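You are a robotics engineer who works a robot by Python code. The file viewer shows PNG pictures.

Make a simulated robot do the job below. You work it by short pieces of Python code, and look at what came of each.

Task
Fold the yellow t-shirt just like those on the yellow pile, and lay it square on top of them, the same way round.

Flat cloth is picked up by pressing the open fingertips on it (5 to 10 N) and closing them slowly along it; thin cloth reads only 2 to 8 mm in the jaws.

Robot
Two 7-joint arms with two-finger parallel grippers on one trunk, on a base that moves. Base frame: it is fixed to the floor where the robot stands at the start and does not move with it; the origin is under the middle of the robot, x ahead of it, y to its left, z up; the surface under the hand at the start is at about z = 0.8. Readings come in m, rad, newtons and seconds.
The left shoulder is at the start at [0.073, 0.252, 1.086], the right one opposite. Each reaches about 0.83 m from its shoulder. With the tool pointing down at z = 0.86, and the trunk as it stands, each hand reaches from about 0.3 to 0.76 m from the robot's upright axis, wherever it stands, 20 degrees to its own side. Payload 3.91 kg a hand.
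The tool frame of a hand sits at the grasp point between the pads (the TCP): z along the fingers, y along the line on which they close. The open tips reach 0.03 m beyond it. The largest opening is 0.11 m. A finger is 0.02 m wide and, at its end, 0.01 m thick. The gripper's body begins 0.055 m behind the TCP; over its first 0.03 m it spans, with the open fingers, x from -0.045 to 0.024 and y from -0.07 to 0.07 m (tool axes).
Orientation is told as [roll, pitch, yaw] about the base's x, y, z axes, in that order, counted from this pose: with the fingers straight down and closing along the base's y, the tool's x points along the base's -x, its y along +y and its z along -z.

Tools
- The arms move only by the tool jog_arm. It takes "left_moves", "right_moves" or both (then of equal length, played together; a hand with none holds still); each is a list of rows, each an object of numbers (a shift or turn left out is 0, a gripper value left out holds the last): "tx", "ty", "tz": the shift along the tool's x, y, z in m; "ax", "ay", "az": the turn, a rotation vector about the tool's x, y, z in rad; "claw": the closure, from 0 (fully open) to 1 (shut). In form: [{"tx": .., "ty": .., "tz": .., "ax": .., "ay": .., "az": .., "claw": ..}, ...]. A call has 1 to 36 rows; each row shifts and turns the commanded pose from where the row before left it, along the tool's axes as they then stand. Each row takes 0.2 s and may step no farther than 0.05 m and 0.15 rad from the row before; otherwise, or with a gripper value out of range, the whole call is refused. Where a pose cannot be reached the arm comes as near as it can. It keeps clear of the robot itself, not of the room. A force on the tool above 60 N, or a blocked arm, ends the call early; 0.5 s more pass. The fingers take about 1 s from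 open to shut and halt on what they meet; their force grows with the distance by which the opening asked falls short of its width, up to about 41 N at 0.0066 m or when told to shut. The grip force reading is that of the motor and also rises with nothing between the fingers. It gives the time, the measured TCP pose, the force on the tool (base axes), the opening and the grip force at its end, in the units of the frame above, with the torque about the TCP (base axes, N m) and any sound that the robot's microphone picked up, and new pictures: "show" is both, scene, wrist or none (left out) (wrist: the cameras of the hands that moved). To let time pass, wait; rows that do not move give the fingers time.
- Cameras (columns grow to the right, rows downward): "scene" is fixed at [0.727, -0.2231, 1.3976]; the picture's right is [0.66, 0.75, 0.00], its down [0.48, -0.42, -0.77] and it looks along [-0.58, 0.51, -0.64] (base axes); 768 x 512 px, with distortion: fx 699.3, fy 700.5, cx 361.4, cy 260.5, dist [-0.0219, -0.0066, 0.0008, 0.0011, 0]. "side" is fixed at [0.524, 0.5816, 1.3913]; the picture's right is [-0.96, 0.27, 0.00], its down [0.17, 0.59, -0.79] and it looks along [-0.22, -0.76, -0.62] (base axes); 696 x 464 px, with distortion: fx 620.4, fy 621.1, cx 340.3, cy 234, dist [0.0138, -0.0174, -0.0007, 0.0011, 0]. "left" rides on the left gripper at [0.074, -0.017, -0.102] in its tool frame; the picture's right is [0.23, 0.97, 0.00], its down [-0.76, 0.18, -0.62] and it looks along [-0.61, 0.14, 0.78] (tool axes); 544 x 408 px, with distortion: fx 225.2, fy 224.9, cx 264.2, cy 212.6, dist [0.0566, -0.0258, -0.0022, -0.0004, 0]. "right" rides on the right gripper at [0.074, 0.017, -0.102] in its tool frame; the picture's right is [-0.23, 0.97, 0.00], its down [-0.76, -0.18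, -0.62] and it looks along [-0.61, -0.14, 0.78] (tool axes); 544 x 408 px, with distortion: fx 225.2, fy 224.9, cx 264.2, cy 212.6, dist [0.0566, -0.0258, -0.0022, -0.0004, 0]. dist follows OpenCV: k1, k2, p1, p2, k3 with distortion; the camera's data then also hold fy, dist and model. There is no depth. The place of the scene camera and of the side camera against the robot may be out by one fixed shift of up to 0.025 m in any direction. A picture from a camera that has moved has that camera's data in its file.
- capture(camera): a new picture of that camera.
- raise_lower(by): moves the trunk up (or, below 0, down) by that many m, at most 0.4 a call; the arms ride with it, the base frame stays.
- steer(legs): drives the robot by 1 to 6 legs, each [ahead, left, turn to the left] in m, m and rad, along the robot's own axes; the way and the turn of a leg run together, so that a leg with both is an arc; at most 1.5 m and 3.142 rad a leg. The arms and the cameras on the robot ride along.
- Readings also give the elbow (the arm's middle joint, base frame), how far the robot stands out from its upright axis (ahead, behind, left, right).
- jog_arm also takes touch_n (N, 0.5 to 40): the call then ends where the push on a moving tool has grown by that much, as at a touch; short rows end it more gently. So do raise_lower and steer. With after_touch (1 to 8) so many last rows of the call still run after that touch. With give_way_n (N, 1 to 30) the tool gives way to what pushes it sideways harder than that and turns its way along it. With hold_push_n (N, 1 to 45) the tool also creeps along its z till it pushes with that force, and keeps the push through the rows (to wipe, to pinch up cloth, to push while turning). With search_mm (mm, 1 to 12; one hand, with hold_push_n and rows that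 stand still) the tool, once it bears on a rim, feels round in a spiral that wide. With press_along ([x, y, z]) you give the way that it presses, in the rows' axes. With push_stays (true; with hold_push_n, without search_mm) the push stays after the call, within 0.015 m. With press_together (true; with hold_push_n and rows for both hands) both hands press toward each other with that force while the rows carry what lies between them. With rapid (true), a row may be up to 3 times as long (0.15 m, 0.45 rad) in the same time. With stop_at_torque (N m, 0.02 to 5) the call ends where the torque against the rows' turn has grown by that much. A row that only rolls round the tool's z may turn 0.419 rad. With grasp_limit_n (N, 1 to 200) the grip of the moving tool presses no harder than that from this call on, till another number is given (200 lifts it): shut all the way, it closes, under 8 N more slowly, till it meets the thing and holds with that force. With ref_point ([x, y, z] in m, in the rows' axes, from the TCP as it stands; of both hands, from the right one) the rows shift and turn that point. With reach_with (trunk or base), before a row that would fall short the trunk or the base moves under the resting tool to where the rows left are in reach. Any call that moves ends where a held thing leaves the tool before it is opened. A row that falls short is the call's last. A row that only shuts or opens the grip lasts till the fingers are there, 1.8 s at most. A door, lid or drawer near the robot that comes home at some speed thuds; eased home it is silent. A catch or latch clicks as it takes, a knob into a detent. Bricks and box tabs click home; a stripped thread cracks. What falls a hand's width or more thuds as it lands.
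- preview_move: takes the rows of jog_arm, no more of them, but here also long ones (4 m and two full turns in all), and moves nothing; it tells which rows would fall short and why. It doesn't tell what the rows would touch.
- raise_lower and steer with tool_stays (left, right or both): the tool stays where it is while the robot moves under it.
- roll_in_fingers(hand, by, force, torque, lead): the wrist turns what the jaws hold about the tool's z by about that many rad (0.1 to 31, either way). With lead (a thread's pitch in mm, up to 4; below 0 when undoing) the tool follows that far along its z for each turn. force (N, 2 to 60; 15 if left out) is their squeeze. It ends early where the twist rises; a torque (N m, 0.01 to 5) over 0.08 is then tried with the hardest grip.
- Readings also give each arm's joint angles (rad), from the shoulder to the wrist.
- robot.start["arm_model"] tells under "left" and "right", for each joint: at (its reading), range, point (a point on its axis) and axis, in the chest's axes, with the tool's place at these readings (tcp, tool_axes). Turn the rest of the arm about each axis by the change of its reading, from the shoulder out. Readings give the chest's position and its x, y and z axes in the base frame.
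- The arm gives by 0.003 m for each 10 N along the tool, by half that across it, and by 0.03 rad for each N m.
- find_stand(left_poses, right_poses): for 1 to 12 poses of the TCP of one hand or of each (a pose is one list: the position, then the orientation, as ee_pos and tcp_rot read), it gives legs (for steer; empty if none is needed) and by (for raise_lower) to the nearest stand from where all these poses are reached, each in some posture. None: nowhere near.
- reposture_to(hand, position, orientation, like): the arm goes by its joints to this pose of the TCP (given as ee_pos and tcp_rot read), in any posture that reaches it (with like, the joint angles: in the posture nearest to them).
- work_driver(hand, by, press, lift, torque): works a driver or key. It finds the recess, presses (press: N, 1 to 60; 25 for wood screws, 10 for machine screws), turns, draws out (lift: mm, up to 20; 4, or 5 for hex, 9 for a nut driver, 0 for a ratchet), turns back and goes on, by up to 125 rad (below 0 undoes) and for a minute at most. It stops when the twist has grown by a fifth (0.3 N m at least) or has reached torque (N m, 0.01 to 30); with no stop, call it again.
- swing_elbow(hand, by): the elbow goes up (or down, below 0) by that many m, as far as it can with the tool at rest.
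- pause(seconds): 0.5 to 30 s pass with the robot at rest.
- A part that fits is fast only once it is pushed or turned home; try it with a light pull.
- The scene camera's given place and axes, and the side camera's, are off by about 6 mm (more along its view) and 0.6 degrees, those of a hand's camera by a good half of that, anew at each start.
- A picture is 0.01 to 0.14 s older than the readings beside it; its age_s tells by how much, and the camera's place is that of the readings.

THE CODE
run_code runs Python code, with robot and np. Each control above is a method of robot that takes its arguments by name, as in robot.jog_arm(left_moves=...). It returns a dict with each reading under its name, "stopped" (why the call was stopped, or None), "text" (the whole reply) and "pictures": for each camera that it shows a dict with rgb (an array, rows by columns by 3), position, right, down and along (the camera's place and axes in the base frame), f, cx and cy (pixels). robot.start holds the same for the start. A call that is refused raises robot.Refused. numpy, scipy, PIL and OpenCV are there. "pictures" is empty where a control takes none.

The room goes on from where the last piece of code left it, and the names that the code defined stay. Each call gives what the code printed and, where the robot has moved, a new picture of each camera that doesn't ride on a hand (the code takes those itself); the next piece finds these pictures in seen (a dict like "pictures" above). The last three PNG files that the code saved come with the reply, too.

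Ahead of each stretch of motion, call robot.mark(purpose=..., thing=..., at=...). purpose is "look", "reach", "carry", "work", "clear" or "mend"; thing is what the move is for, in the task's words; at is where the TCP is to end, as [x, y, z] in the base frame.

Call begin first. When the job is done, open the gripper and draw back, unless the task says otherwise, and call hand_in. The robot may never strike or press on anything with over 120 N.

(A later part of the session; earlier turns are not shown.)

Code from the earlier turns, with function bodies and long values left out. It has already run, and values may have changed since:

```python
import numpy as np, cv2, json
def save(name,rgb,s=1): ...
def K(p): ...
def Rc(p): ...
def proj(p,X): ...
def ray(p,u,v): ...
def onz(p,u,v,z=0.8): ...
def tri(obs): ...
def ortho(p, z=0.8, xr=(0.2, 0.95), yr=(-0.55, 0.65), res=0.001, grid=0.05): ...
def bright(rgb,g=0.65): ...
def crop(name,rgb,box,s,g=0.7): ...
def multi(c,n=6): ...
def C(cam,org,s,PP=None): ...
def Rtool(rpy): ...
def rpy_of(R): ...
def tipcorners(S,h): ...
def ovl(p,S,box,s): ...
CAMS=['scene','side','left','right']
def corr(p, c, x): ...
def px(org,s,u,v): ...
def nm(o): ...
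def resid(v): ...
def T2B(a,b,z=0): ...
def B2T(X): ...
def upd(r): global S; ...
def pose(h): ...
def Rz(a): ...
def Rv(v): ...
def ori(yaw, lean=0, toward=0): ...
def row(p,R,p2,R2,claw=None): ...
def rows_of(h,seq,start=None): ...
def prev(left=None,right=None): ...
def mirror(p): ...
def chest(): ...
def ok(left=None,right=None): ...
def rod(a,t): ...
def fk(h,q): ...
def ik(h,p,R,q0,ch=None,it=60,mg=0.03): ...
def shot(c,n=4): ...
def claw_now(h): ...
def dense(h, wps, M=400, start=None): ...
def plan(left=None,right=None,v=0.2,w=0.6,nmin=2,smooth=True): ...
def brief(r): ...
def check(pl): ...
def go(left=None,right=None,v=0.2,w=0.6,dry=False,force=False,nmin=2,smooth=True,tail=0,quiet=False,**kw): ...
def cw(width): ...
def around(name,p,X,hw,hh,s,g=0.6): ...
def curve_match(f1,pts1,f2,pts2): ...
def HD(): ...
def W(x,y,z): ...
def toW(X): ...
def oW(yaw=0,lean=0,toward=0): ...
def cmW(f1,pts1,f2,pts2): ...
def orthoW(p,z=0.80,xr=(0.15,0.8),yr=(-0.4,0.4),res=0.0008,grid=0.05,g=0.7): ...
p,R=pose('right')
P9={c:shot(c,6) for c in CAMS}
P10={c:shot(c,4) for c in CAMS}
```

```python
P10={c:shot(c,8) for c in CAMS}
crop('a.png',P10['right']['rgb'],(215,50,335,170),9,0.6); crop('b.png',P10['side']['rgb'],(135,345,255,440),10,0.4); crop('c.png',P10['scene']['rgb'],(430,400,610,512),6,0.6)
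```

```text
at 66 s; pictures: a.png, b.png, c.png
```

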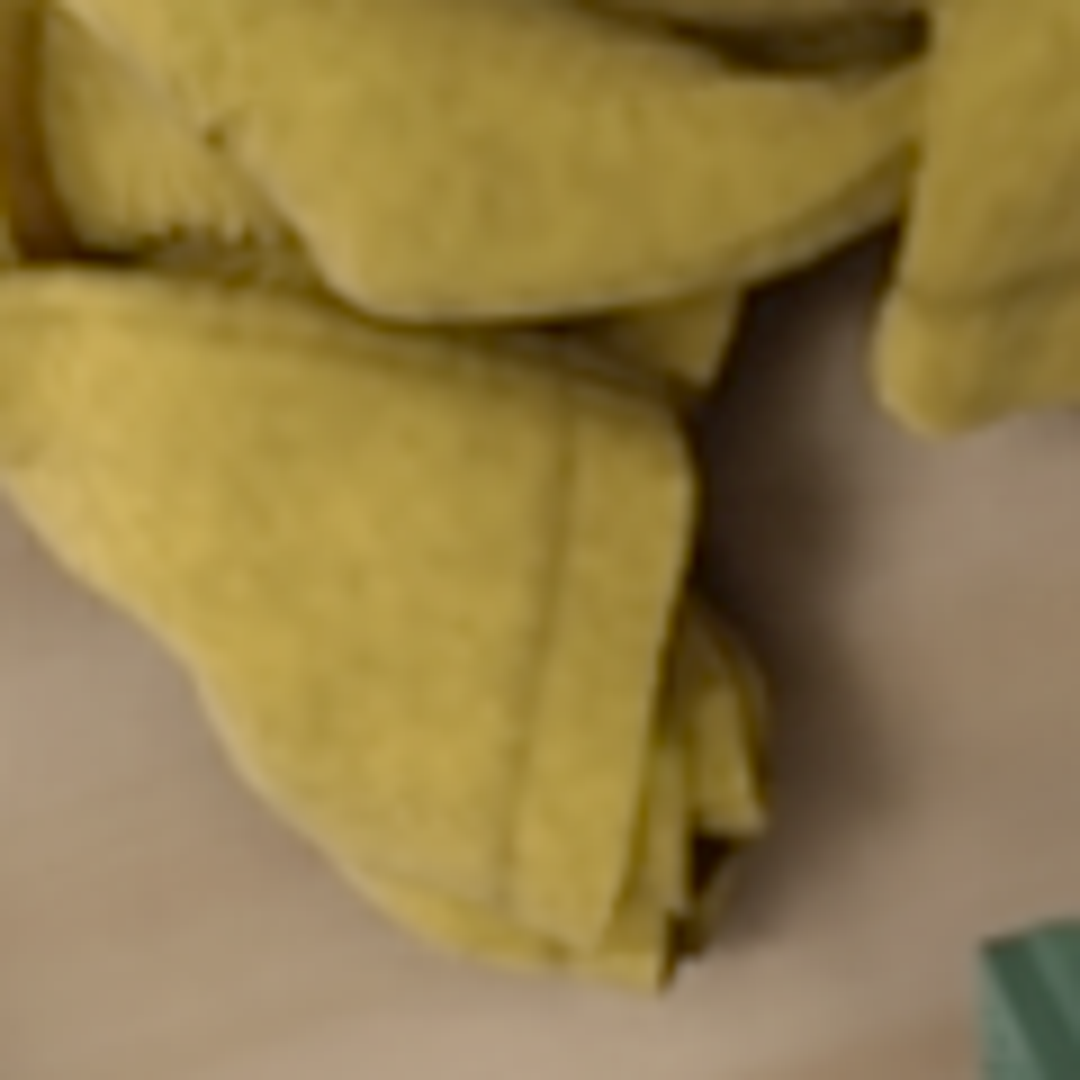

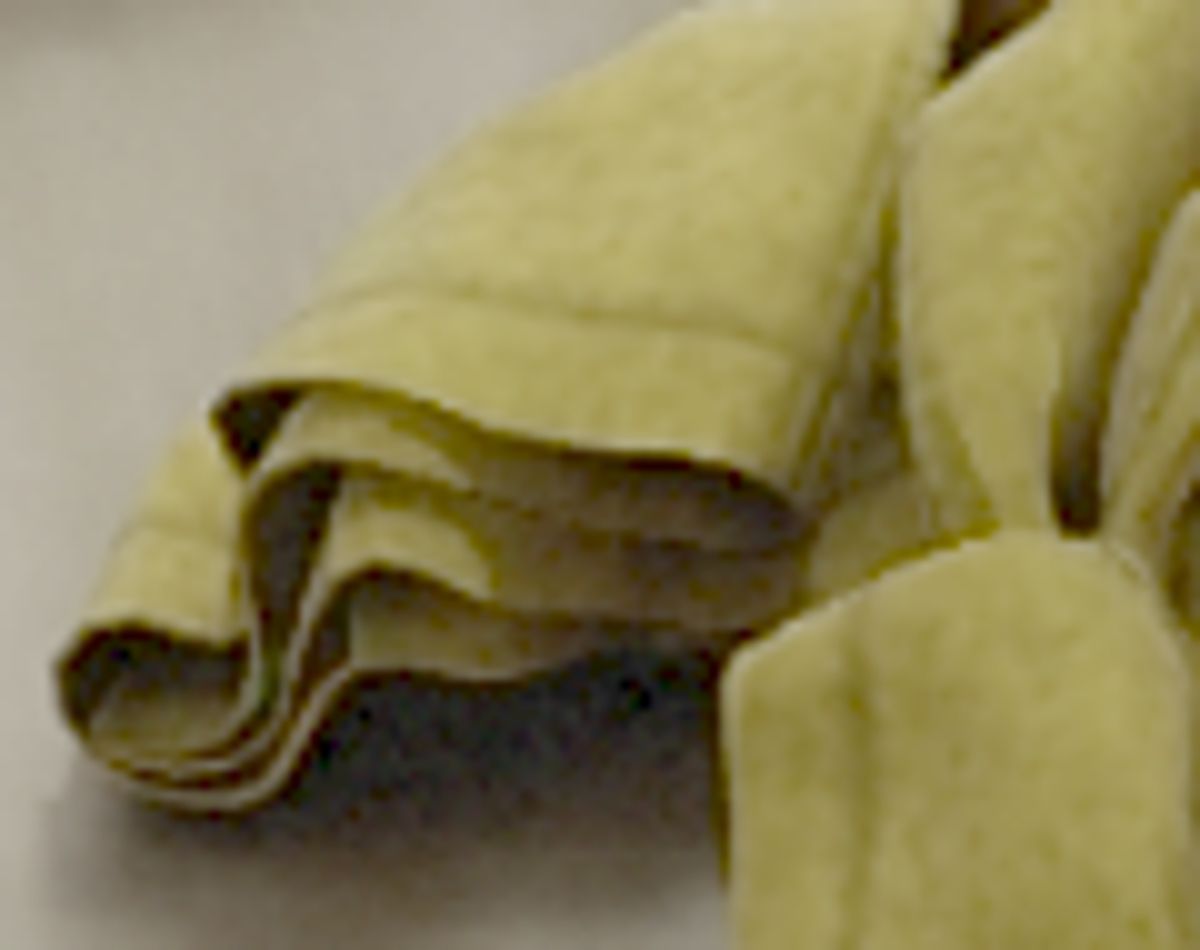

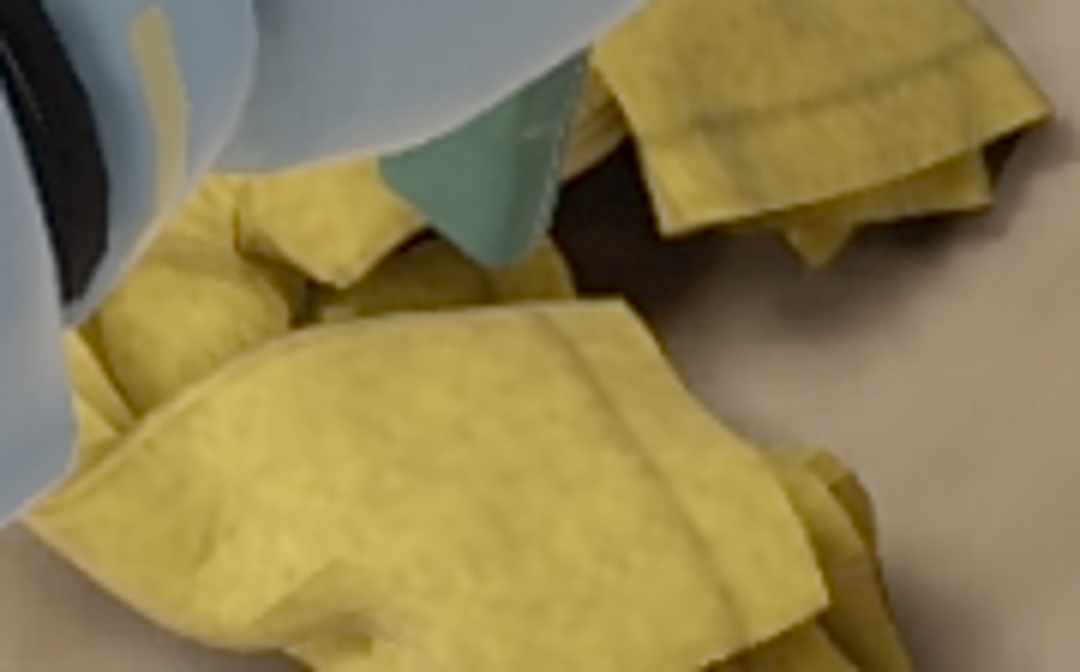

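```python
fr=C('right',(215,50),9,P10); fs=C('side',(135,345),10,P10); fe=C('scene',(430,400),6,P10)
print('Dtop',*tri([fr(692,460),fs(725,462),fe(622,298)]))
print('Dseam',*tri([fr(675,405),fs(803,515)]))
print('stitch',*tri([fr(570,430),fs(750,338),fe(532,312)]))
print('far top',*tri([fr(595,945),fs(212,410),fe(828,603)]))
print('C wing',*tri([fr(712,385),fs(808,580),fe(577,295)]))
print('sleeve',*tri([fr(925,432),fs(728,665),fe(665,237)]))
curve_match(fs,[(650,455),(560,447),(480,425),(380,388)],fr,[(692,460),(685,560),(655,680),(635,800),(600,930)])
print('C fold'); curve_match(fs,[(925,110),(897,200),(905,400),(935,520)],fr,[(330,285),(400,320),(560,318),(740,285),(900,215)])
print('seam'); curve_match(fs,[(830,390),(870,260),(910,110)],fr,[(675,400),(560,365),(400,330),(250,290),(50,275)])
```

```text
Dtop [0.5514 0.1413 0.8441] [0.0023 0.0012 0.0015]
Dseam [0.5461 0.1428 0.8367] [0.003 0.003]
stitch [0.5457 0.1281 0.8466] [0.0025 0.0006 0.0023]
far top [0.6032 0.1213 0.8454] [0.003  0.0014 0.002 ]
C wing [0.5448 0.1461 0.8307] [0.0044 0.0016 0.0038]
sleeve [0.552  0.1632 0.8398] [0.0074 0.0008 0.008 ]
(650, 455) [0.5577 0.1415 0.8483] [0. 0.] [688. 516.]
(560, 447) [0.5664 0.1386 0.8488] [0.0001 0.0001] [674. 604.]
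(480, 425) [0.5743 0.1349 0.8506] [0.0001 0.0001] [653. 689.]
(380, 388) [0.5835 0.1312 0.855 ] [0.0001 0.0001] [637. 786.]
C fold
(925, 110) [0.5251 0.1562 0.9086] [0. 0.] [892. 219.]
(897, 200) [0.5289 0.152  0.8917] [0. 0.] [811. 254.]
(905, 400) [0.5311 0.161  0.8723] [0. 0.] [884. 222.]
(935, 520) [0.5316 0.1649 0.8583] [0.0016 0.0016] [900. 215.]
seam
(830, 390) [0.5387 0.1151 0.8211] [0. 0.] [420. 334.]
(870, 260) [0.5323 0.1043 0.8285] [0. 0.] [313. 307.]
(910, 110) [0.5252 0.0841 0.8291] [0. 0.] [121. 280.]
at 66 s; pictures: none, as the robot has not moved
```

```python
RD=ori(70,20,-20); tipD=np.array([0.5465,0.127,0.835]); D=tipD-0.03*RD[:,2]
robot.mark(purpose='reach',thing='hem corner of the yellow t-shirt',at=list(D))
r=go(right=[(D+[0,0,0.035],RD,cw(0.032))],v=0.15)
P11={c:shot(c,4) for c in ('right','side','left')}
fr=around('a.png',P11['right'],tipD,110,100,5); fs=around('b.png',P11['side'],tipD,80,60,7,0.45)
```

```text
t 69.1 stopped: None
left p [0.4892, 0.4557, 1.0197] rpy [  1.2 -14.6 -87. ] F [0.2, -0.8, -0.2] w 0.11 gf 0.0 q [2.183, 0.595, -1.319, 1.435, 1.822, -1.742, -1.108]
right p [0.5378, 0.1311, 0.8974] rpy [-19.9  -0.4  70.1] F [0.0, -0.1, 0.2] w 0.0323 gf 0.0 q [2.251, 0.532, -1.751, 2.105, -1.758, 1.67, -2.302]
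right joints allow a turn about the tool's z of [5.411, -0.698]
a.png org (167, 53) s 5
b.png org (130, 325) s 7
at 69 s; pictures: scene, side, a.png, b.png
```

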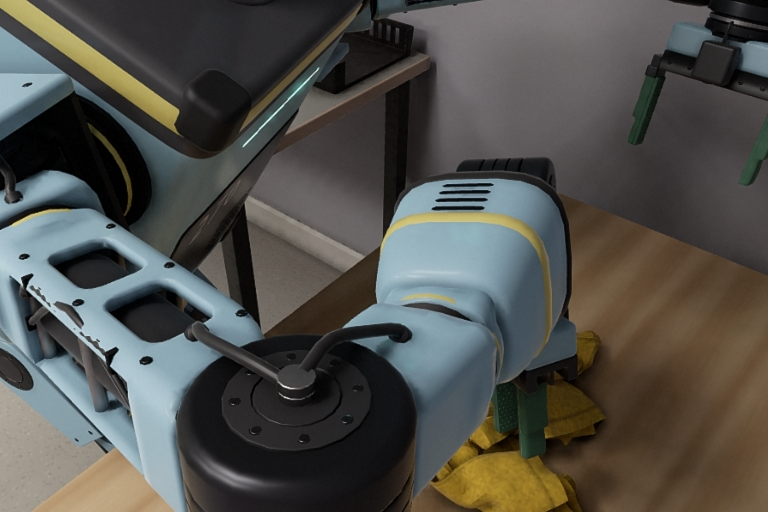

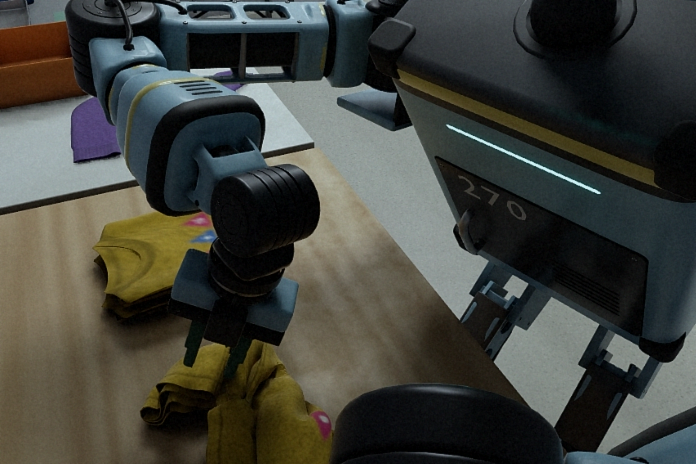

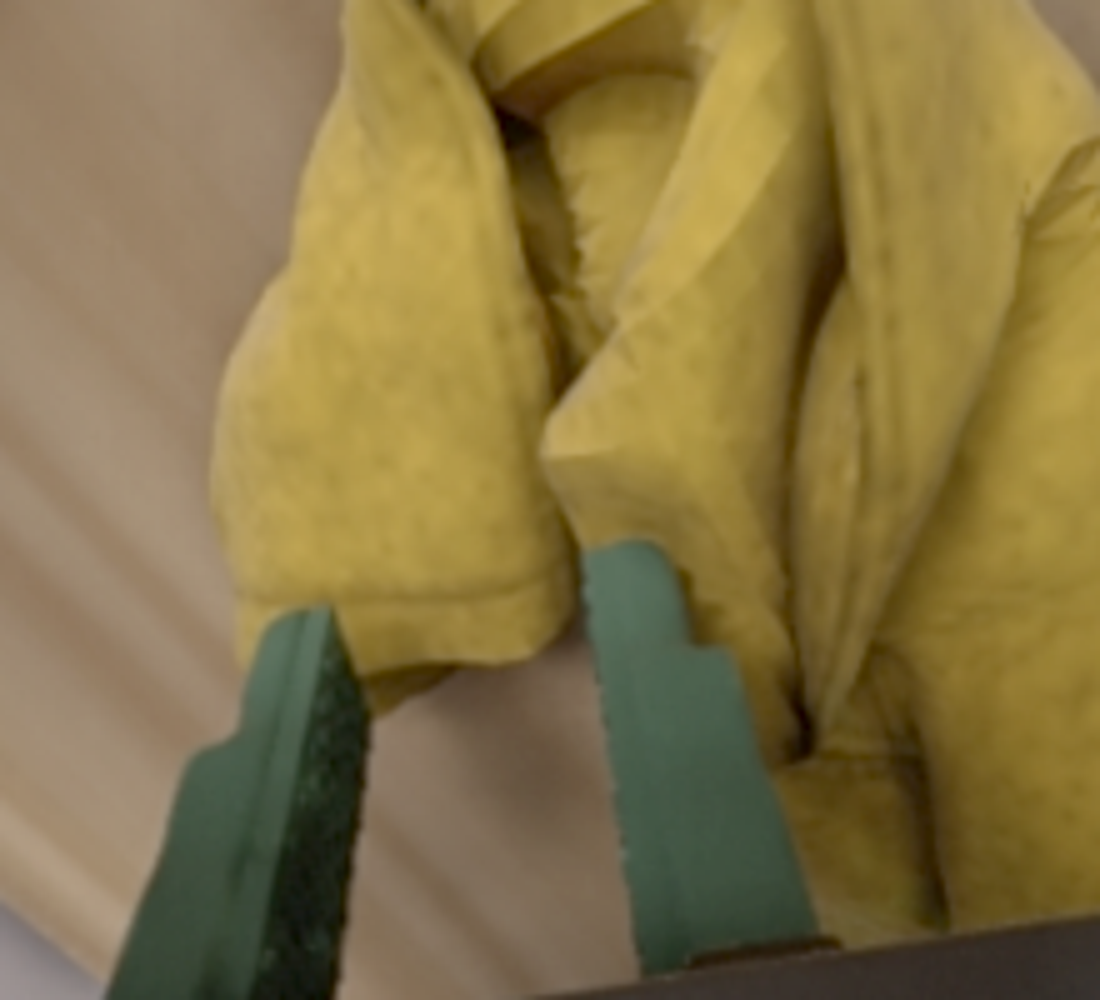

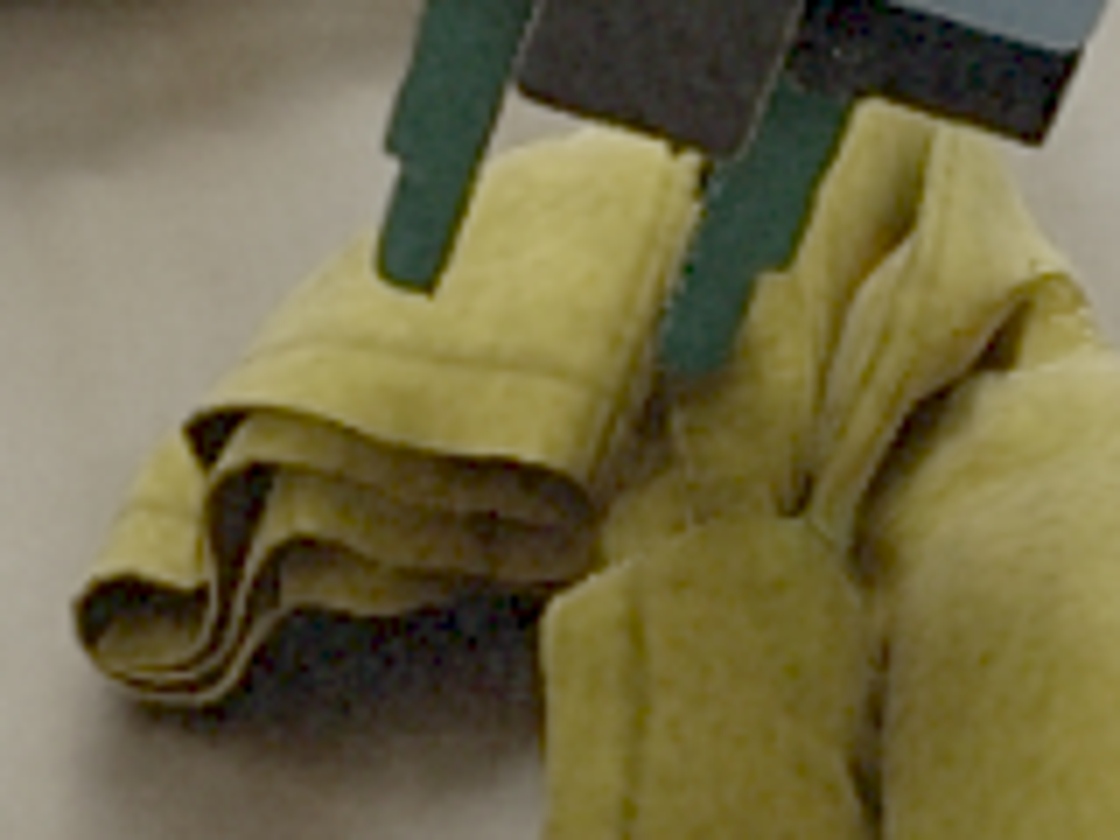

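```python
print('Dtop',*tri([fr(520,662),fs(540,464)])); print('Dseam',*tri([fr(575,610),fs(595,505)]));print('st',*tri([fr(520,588),fs(575,385)]))
print([onz(*fr(543,455),z) for z in(0.84,0.85,0.86)])
def tips_at(p,R,w): return [[p+R@np.array([a,sg*(w/2+b),0.03]) for a,b in((-.01,0),(.01,0),(.01,.008),(-.01,.008))] for sg in(-1,1)]
def show(name,p,X,hw,hh,s,polys=(),g=0.6):
    u,v_=proj(p,X)[0].astype(int); H,Wd=p['rgb'].shape[:2]
    x0=int(np.clip(u-hw,0,Wd-2*hw));y0=int(np.clip(v_-hh,0,H-2*hh))
    im=crop(None,p['rgb'],(x0,y0,x0+2*hw,y0+2*hh),s,g).copy()
    for q,col in polys:
        cv2.polylines(im,[((proj(p,q)+0.5-[x0,y0])*s).astype(np.int32)],True,col,1,cv2.LINE_AA)
    save(name,im)
    return lambda u,v:(p,x0+u/s-0.5,y0+v/s-0.5)
p,R=pose('right')
pol=[(q,(255,0,0)) for q in tips_at(D,RD,0.032)]+[(q,(0,0,255)) for q in tips_at(p,R,0.032)]
show('a.png',P11['right'],tipD,110,100,5,pol); show('b.png',P11['side'],tipD,80,60,7,pol,0.45)
```

```text
Dtop [0.5534 0.1437 0.8505] [0.0035 0.0035]
Dseam [0.5469 0.1439 0.8389] [0.0038 0.0038]
st [0.5461 0.1318 0.8517] [0.0028 0.0028]
[array([0.5413, 0.1183, 0.84  ]), array([0.5359, 0.1156, 0.85  ]), array([0.5306, 0.1129, 0.86  ])]
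at 69 s; pictures: a.png, b.png
```

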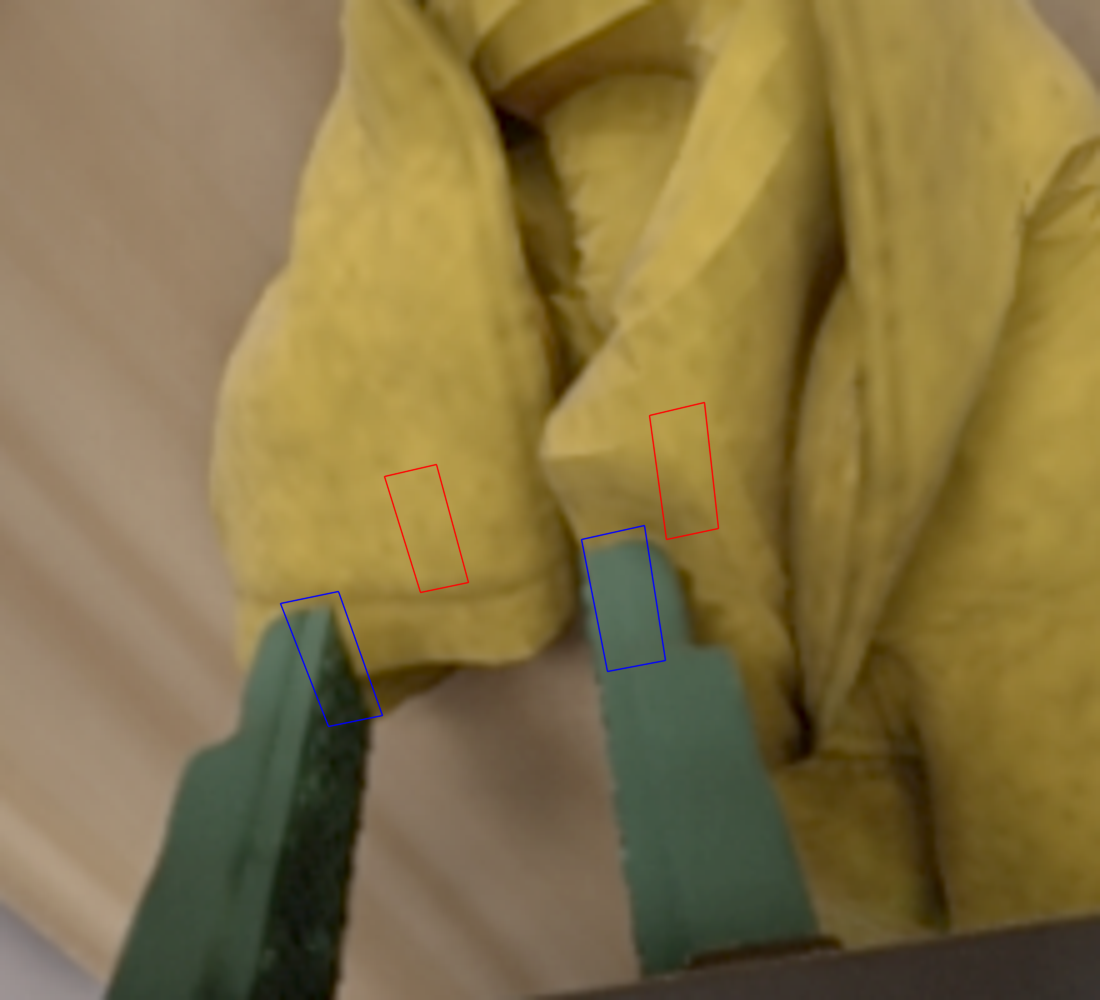

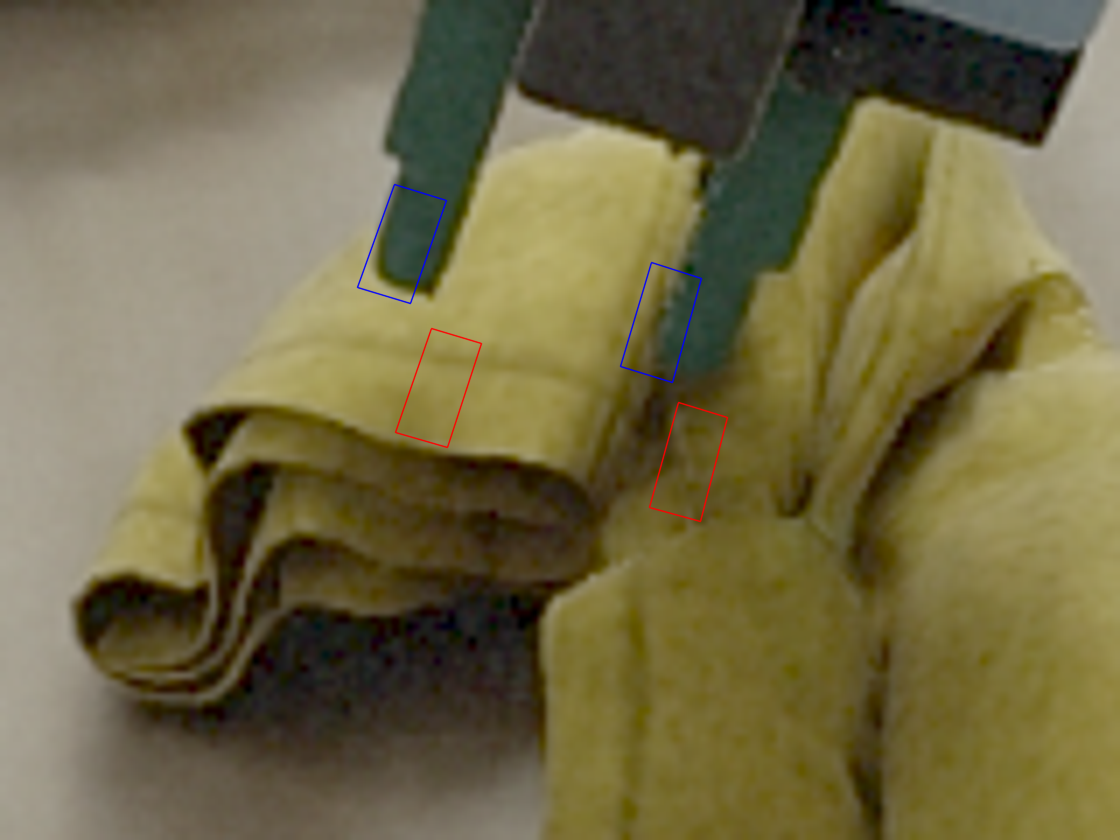

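```python
tipD=np.array([0.5545,0.132,0.837]); D=tipD-0.03*RD[:,2]
r=go(right=[(D+[0,0,0.02],RD),(D,RD)],v=0.05)
P11={c:shot(c,4) for c in ('right','side')}
fr=around('a.png',P11['right'],tipD,110,100,5); fs=around('b.png',P11['side'],tipD,80,60,7,0.45)
```

```text
t 71.0 stopped: None
left p [0.4892, 0.4557, 1.0197] rpy [  1.2 -14.6 -87. ] F [0.3, -0.8, -0.6] w 0.11 gf 0.1 q [2.183, 0.595, -1.319, 1.435, 1.822, -1.742, -1.108]
right p [0.5446, 0.1354, 0.8654] rpy [-20.1   0.2  70. ] F [-0.3, 0.0, 0.5] w 0.0323 gf 0.0 q [2.196, 0.513, -1.794, 2.063, -1.826, 1.637, -2.309]
right joints allow a turn about the tool's z of [5.411, -0.698]
a.png org (151, 79) s 5
b.png org (122, 329) s 7
at 71 s; pictures: scene, side, a.png, b.png
```

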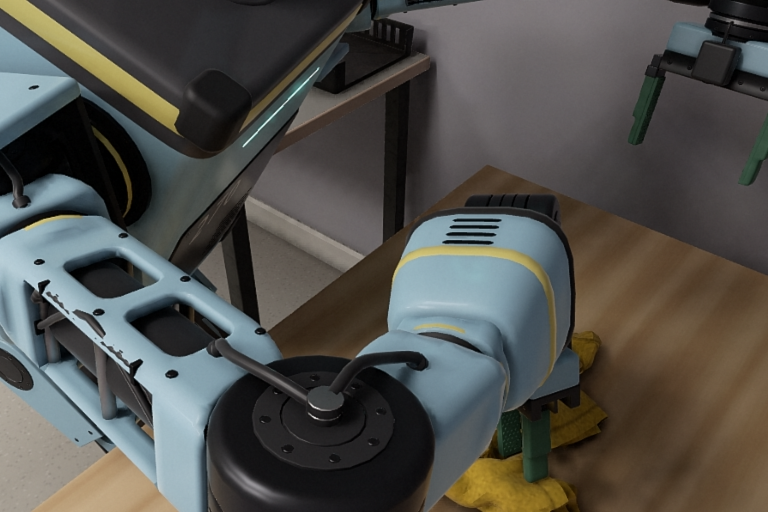

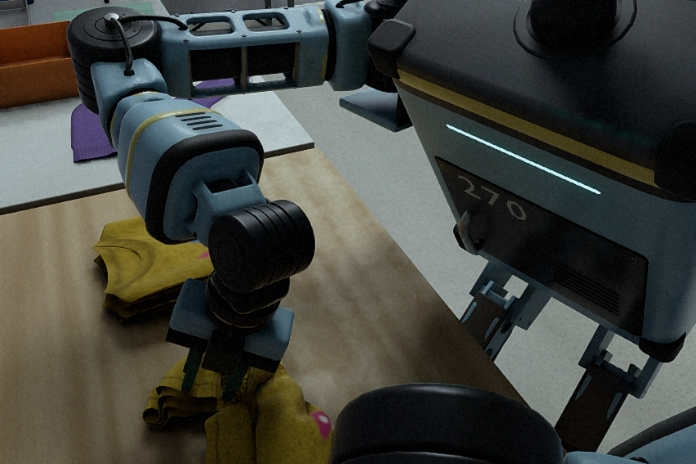

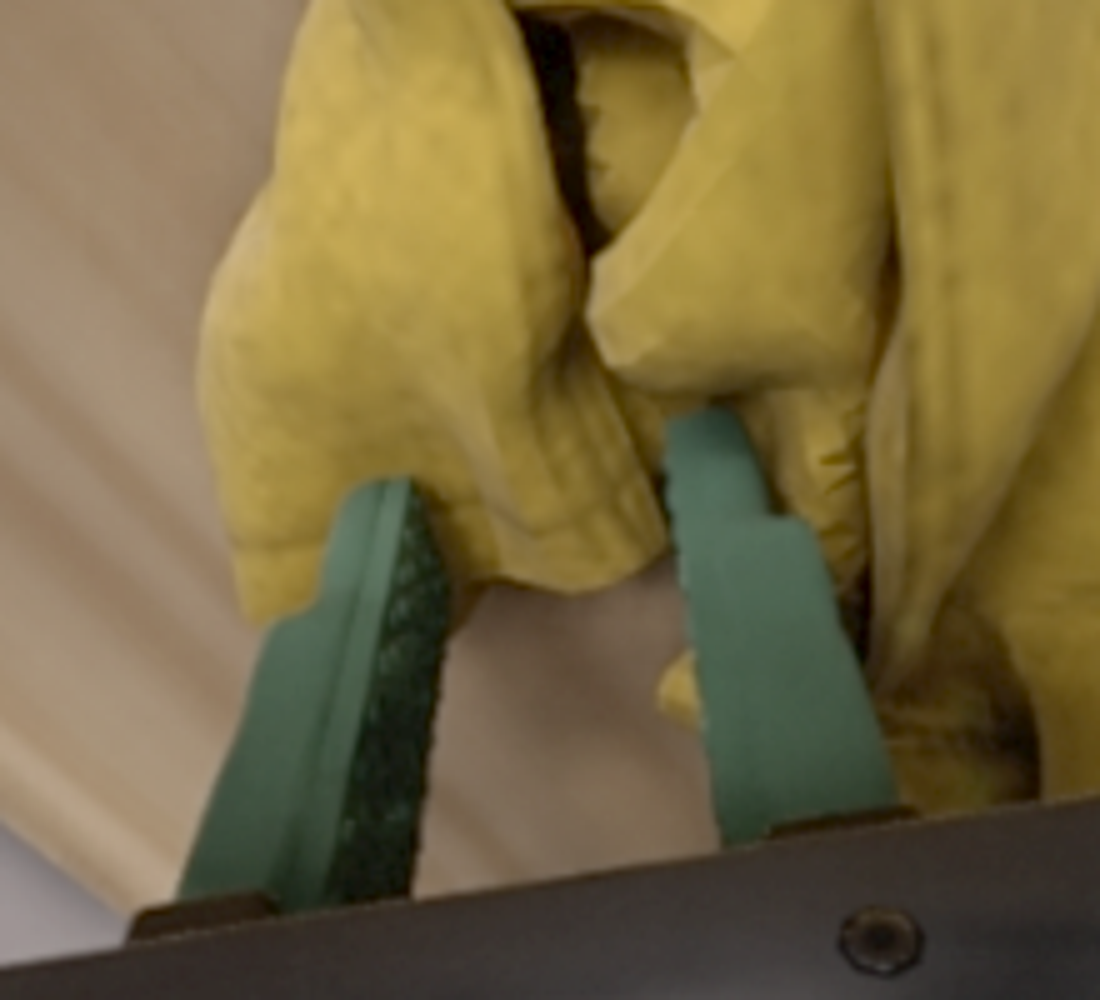

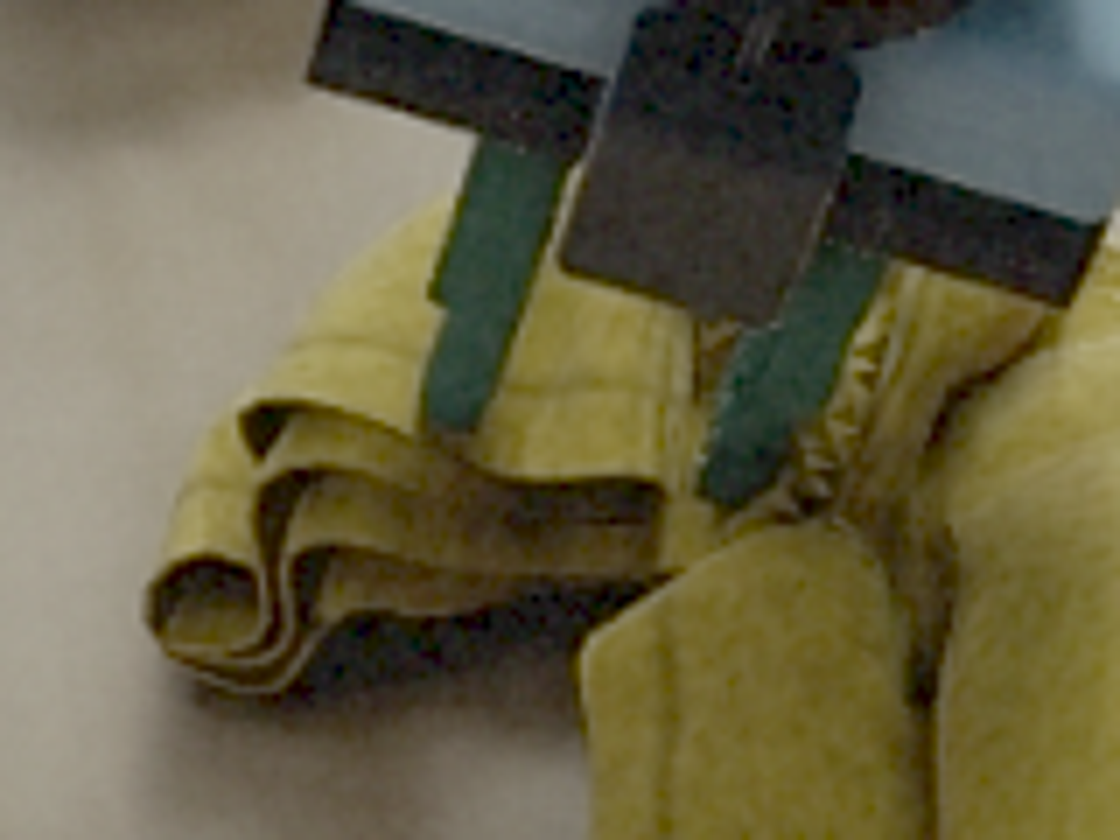

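```python
r=go(right=[(D+[0,0,-0.002],RD,cw(0.026)),(D+[0.001,0,-0.002],RD,1.0)],v=0.04,tail=2)
robot.mark(purpose='work',thing='yellow t-shirt',at=[0.58,0.11,0.93])
r=go(right=[([0.575,0.115,0.925],ori(62,15,0))],v=0.1)
P12={c:shot(c,4) for c in ('right','side')}
save('a.png',bright(P12['right']['rgb'],0.7),2); fs=around('b.png',P12['side'],tipD,110,80,5.5,0.45)
```

```text
t 73.5 stopped: None
left p [0.4892, 0.4557, 1.0197] rpy [  1.2 -14.6 -87. ] F [0.2, -0.6, -0.6] w 0.11 gf 0.0 q [2.183, 0.595, -1.319, 1.435, 1.822, -1.742, -1.108]
right p [0.5459, 0.1352, 0.8633] rpy [-19.7   0.   69.9] F [-0.6, 0.2, 0.2] w 0.0021 gf 40.4 q [2.19, 0.52, -1.794, 2.059, -1.827, 1.628, -2.316]
right joints allow a turn about the tool's z of [5.411, -0.698]
t 75.3 stopped: None
left p [0.4892, 0.4558, 1.0196] rpy [  1.2 -14.6 -86.9] F [0.1, -0.6, -0.4] w 0.11 gf 0.0 q [2.183, 0.595, -1.319, 1.435, 1.822, -1.742, -1.108]
right p [0.5749, 0.1153, 0.925] rpy [-13.5  -7.   62.7] F [-0.2, -0.1, -0.1] w 0.0021 gf 40.7 q [2.262, 0.698, -1.669, 2.087, -1.721, 1.597, -2.339]
right joints allow a turn about the tool's z of [5.411, -0.698]
b.png org (92, 304) s 5.5
at 75 s; pictures: scene, side, a.png, b.png
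```

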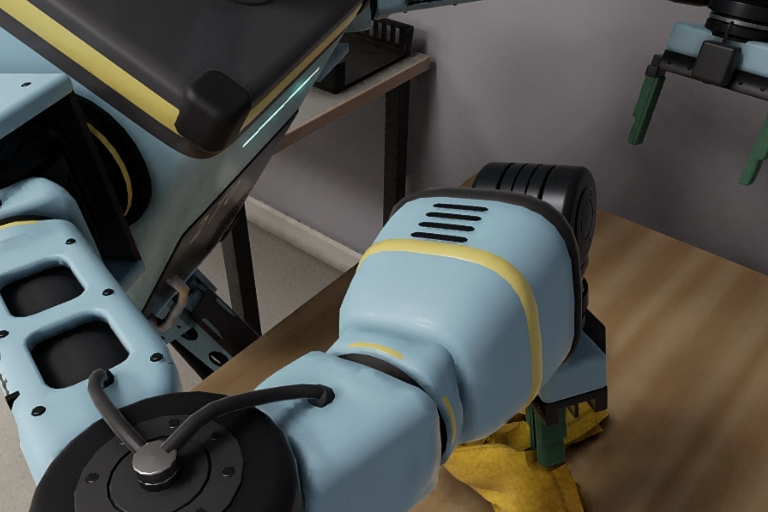

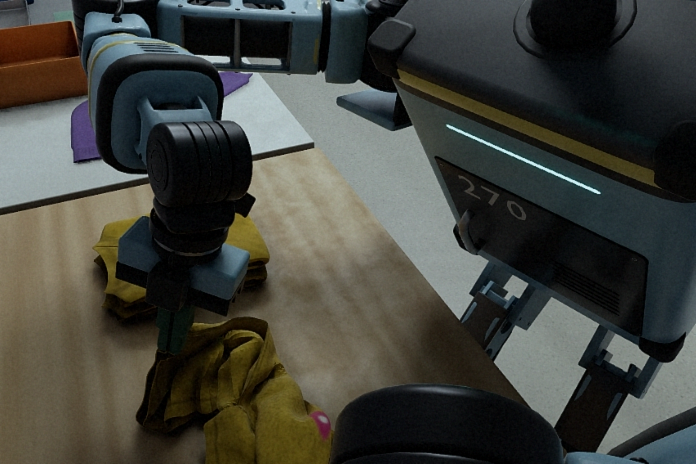

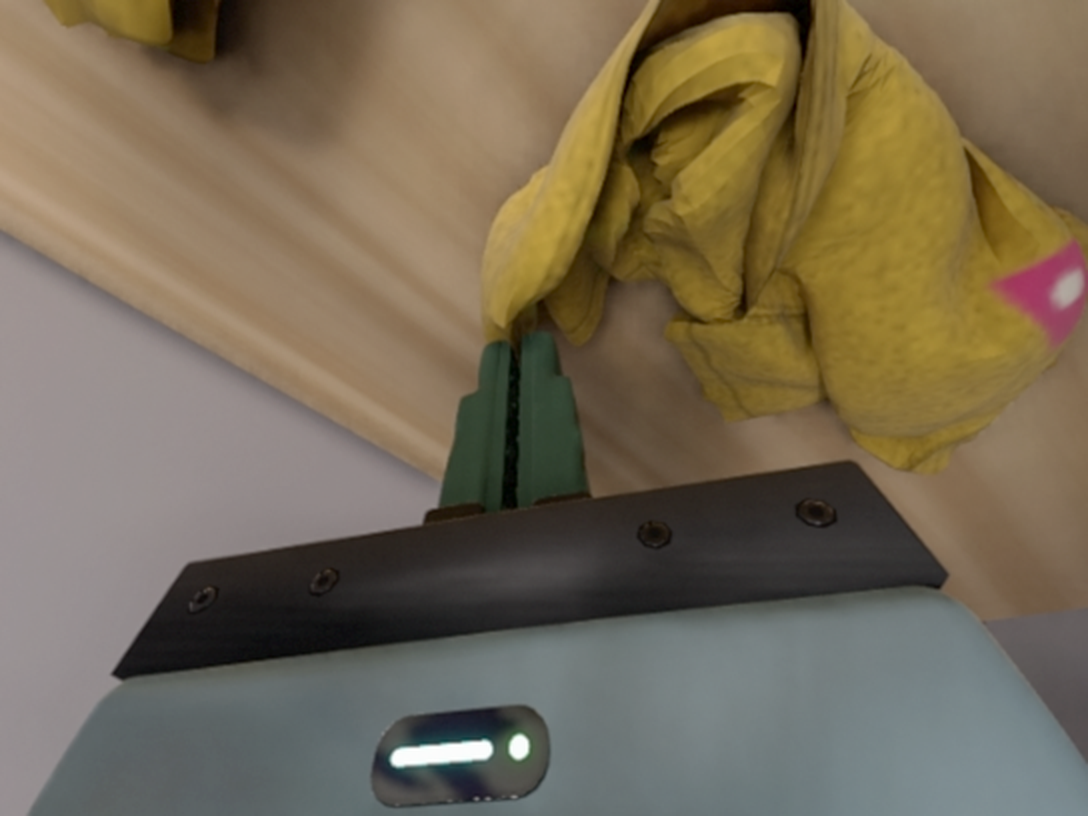

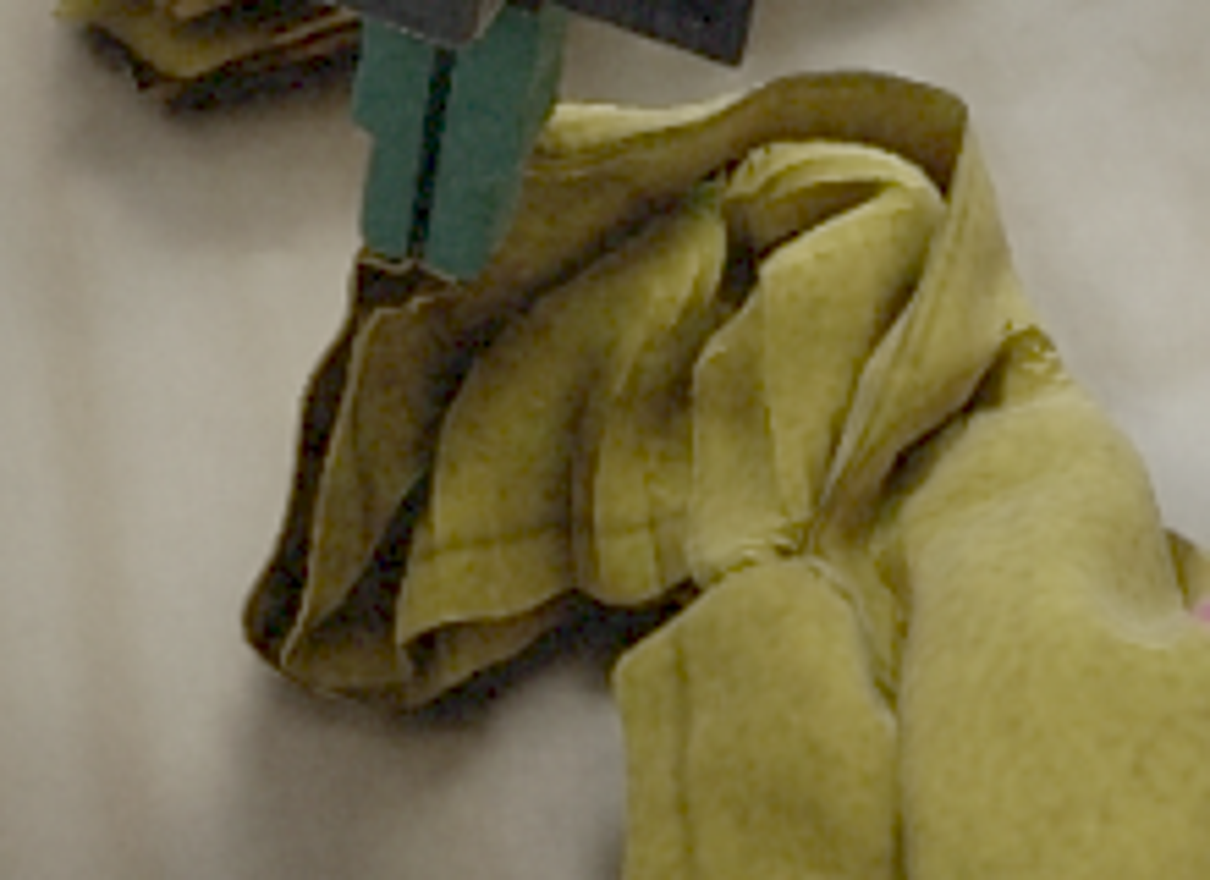

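```python
wp=[(W(0.50,-0.14,1.10),oW(30,35,30)),(W(0.50,-0.07,1.33),oW(25,65,50))]
robot.mark(purpose='work',thing='yellow t-shirt',at=list(wp[-1][0]))
r=go(right=wp,v=0.2,tail=3)
P13={c:shot(c,1) for c in CAMS}
P13={c:shot(c,3) for c in CAMS}
save('a.png',bright(P13['side']['rgb'],0.45),2); save('b.png',bright(P13['left']['rgb'],0.7),2); save('c.png',bright(P13['scene']['rgb'],0.6),1.5)
```

```text
t 78.6 stopped: None
left p [0.4892, 0.4556, 1.0197] rpy [  1.2 -14.6 -87. ] F [-0.1, -0.6, -0.6] w 0.11 gf 0.2 q [2.178, 0.595, -1.323, 1.435, 1.82, -1.738, -1.11]
right p [0.55, 0.216, 1.3303] rpy [ 42.  -55.2  31. ] F [-0.4, 0.3, -0.5] w 0.002 gf 41.6 q [2.56, 0.66, -1.103, 1.749, -1.473, 1.148, -2.267]
right joints allow a turn about the tool's z of [5.236, -0.698]
at 85 s; pictures: scene, side, a.png, b.png, c.png
```

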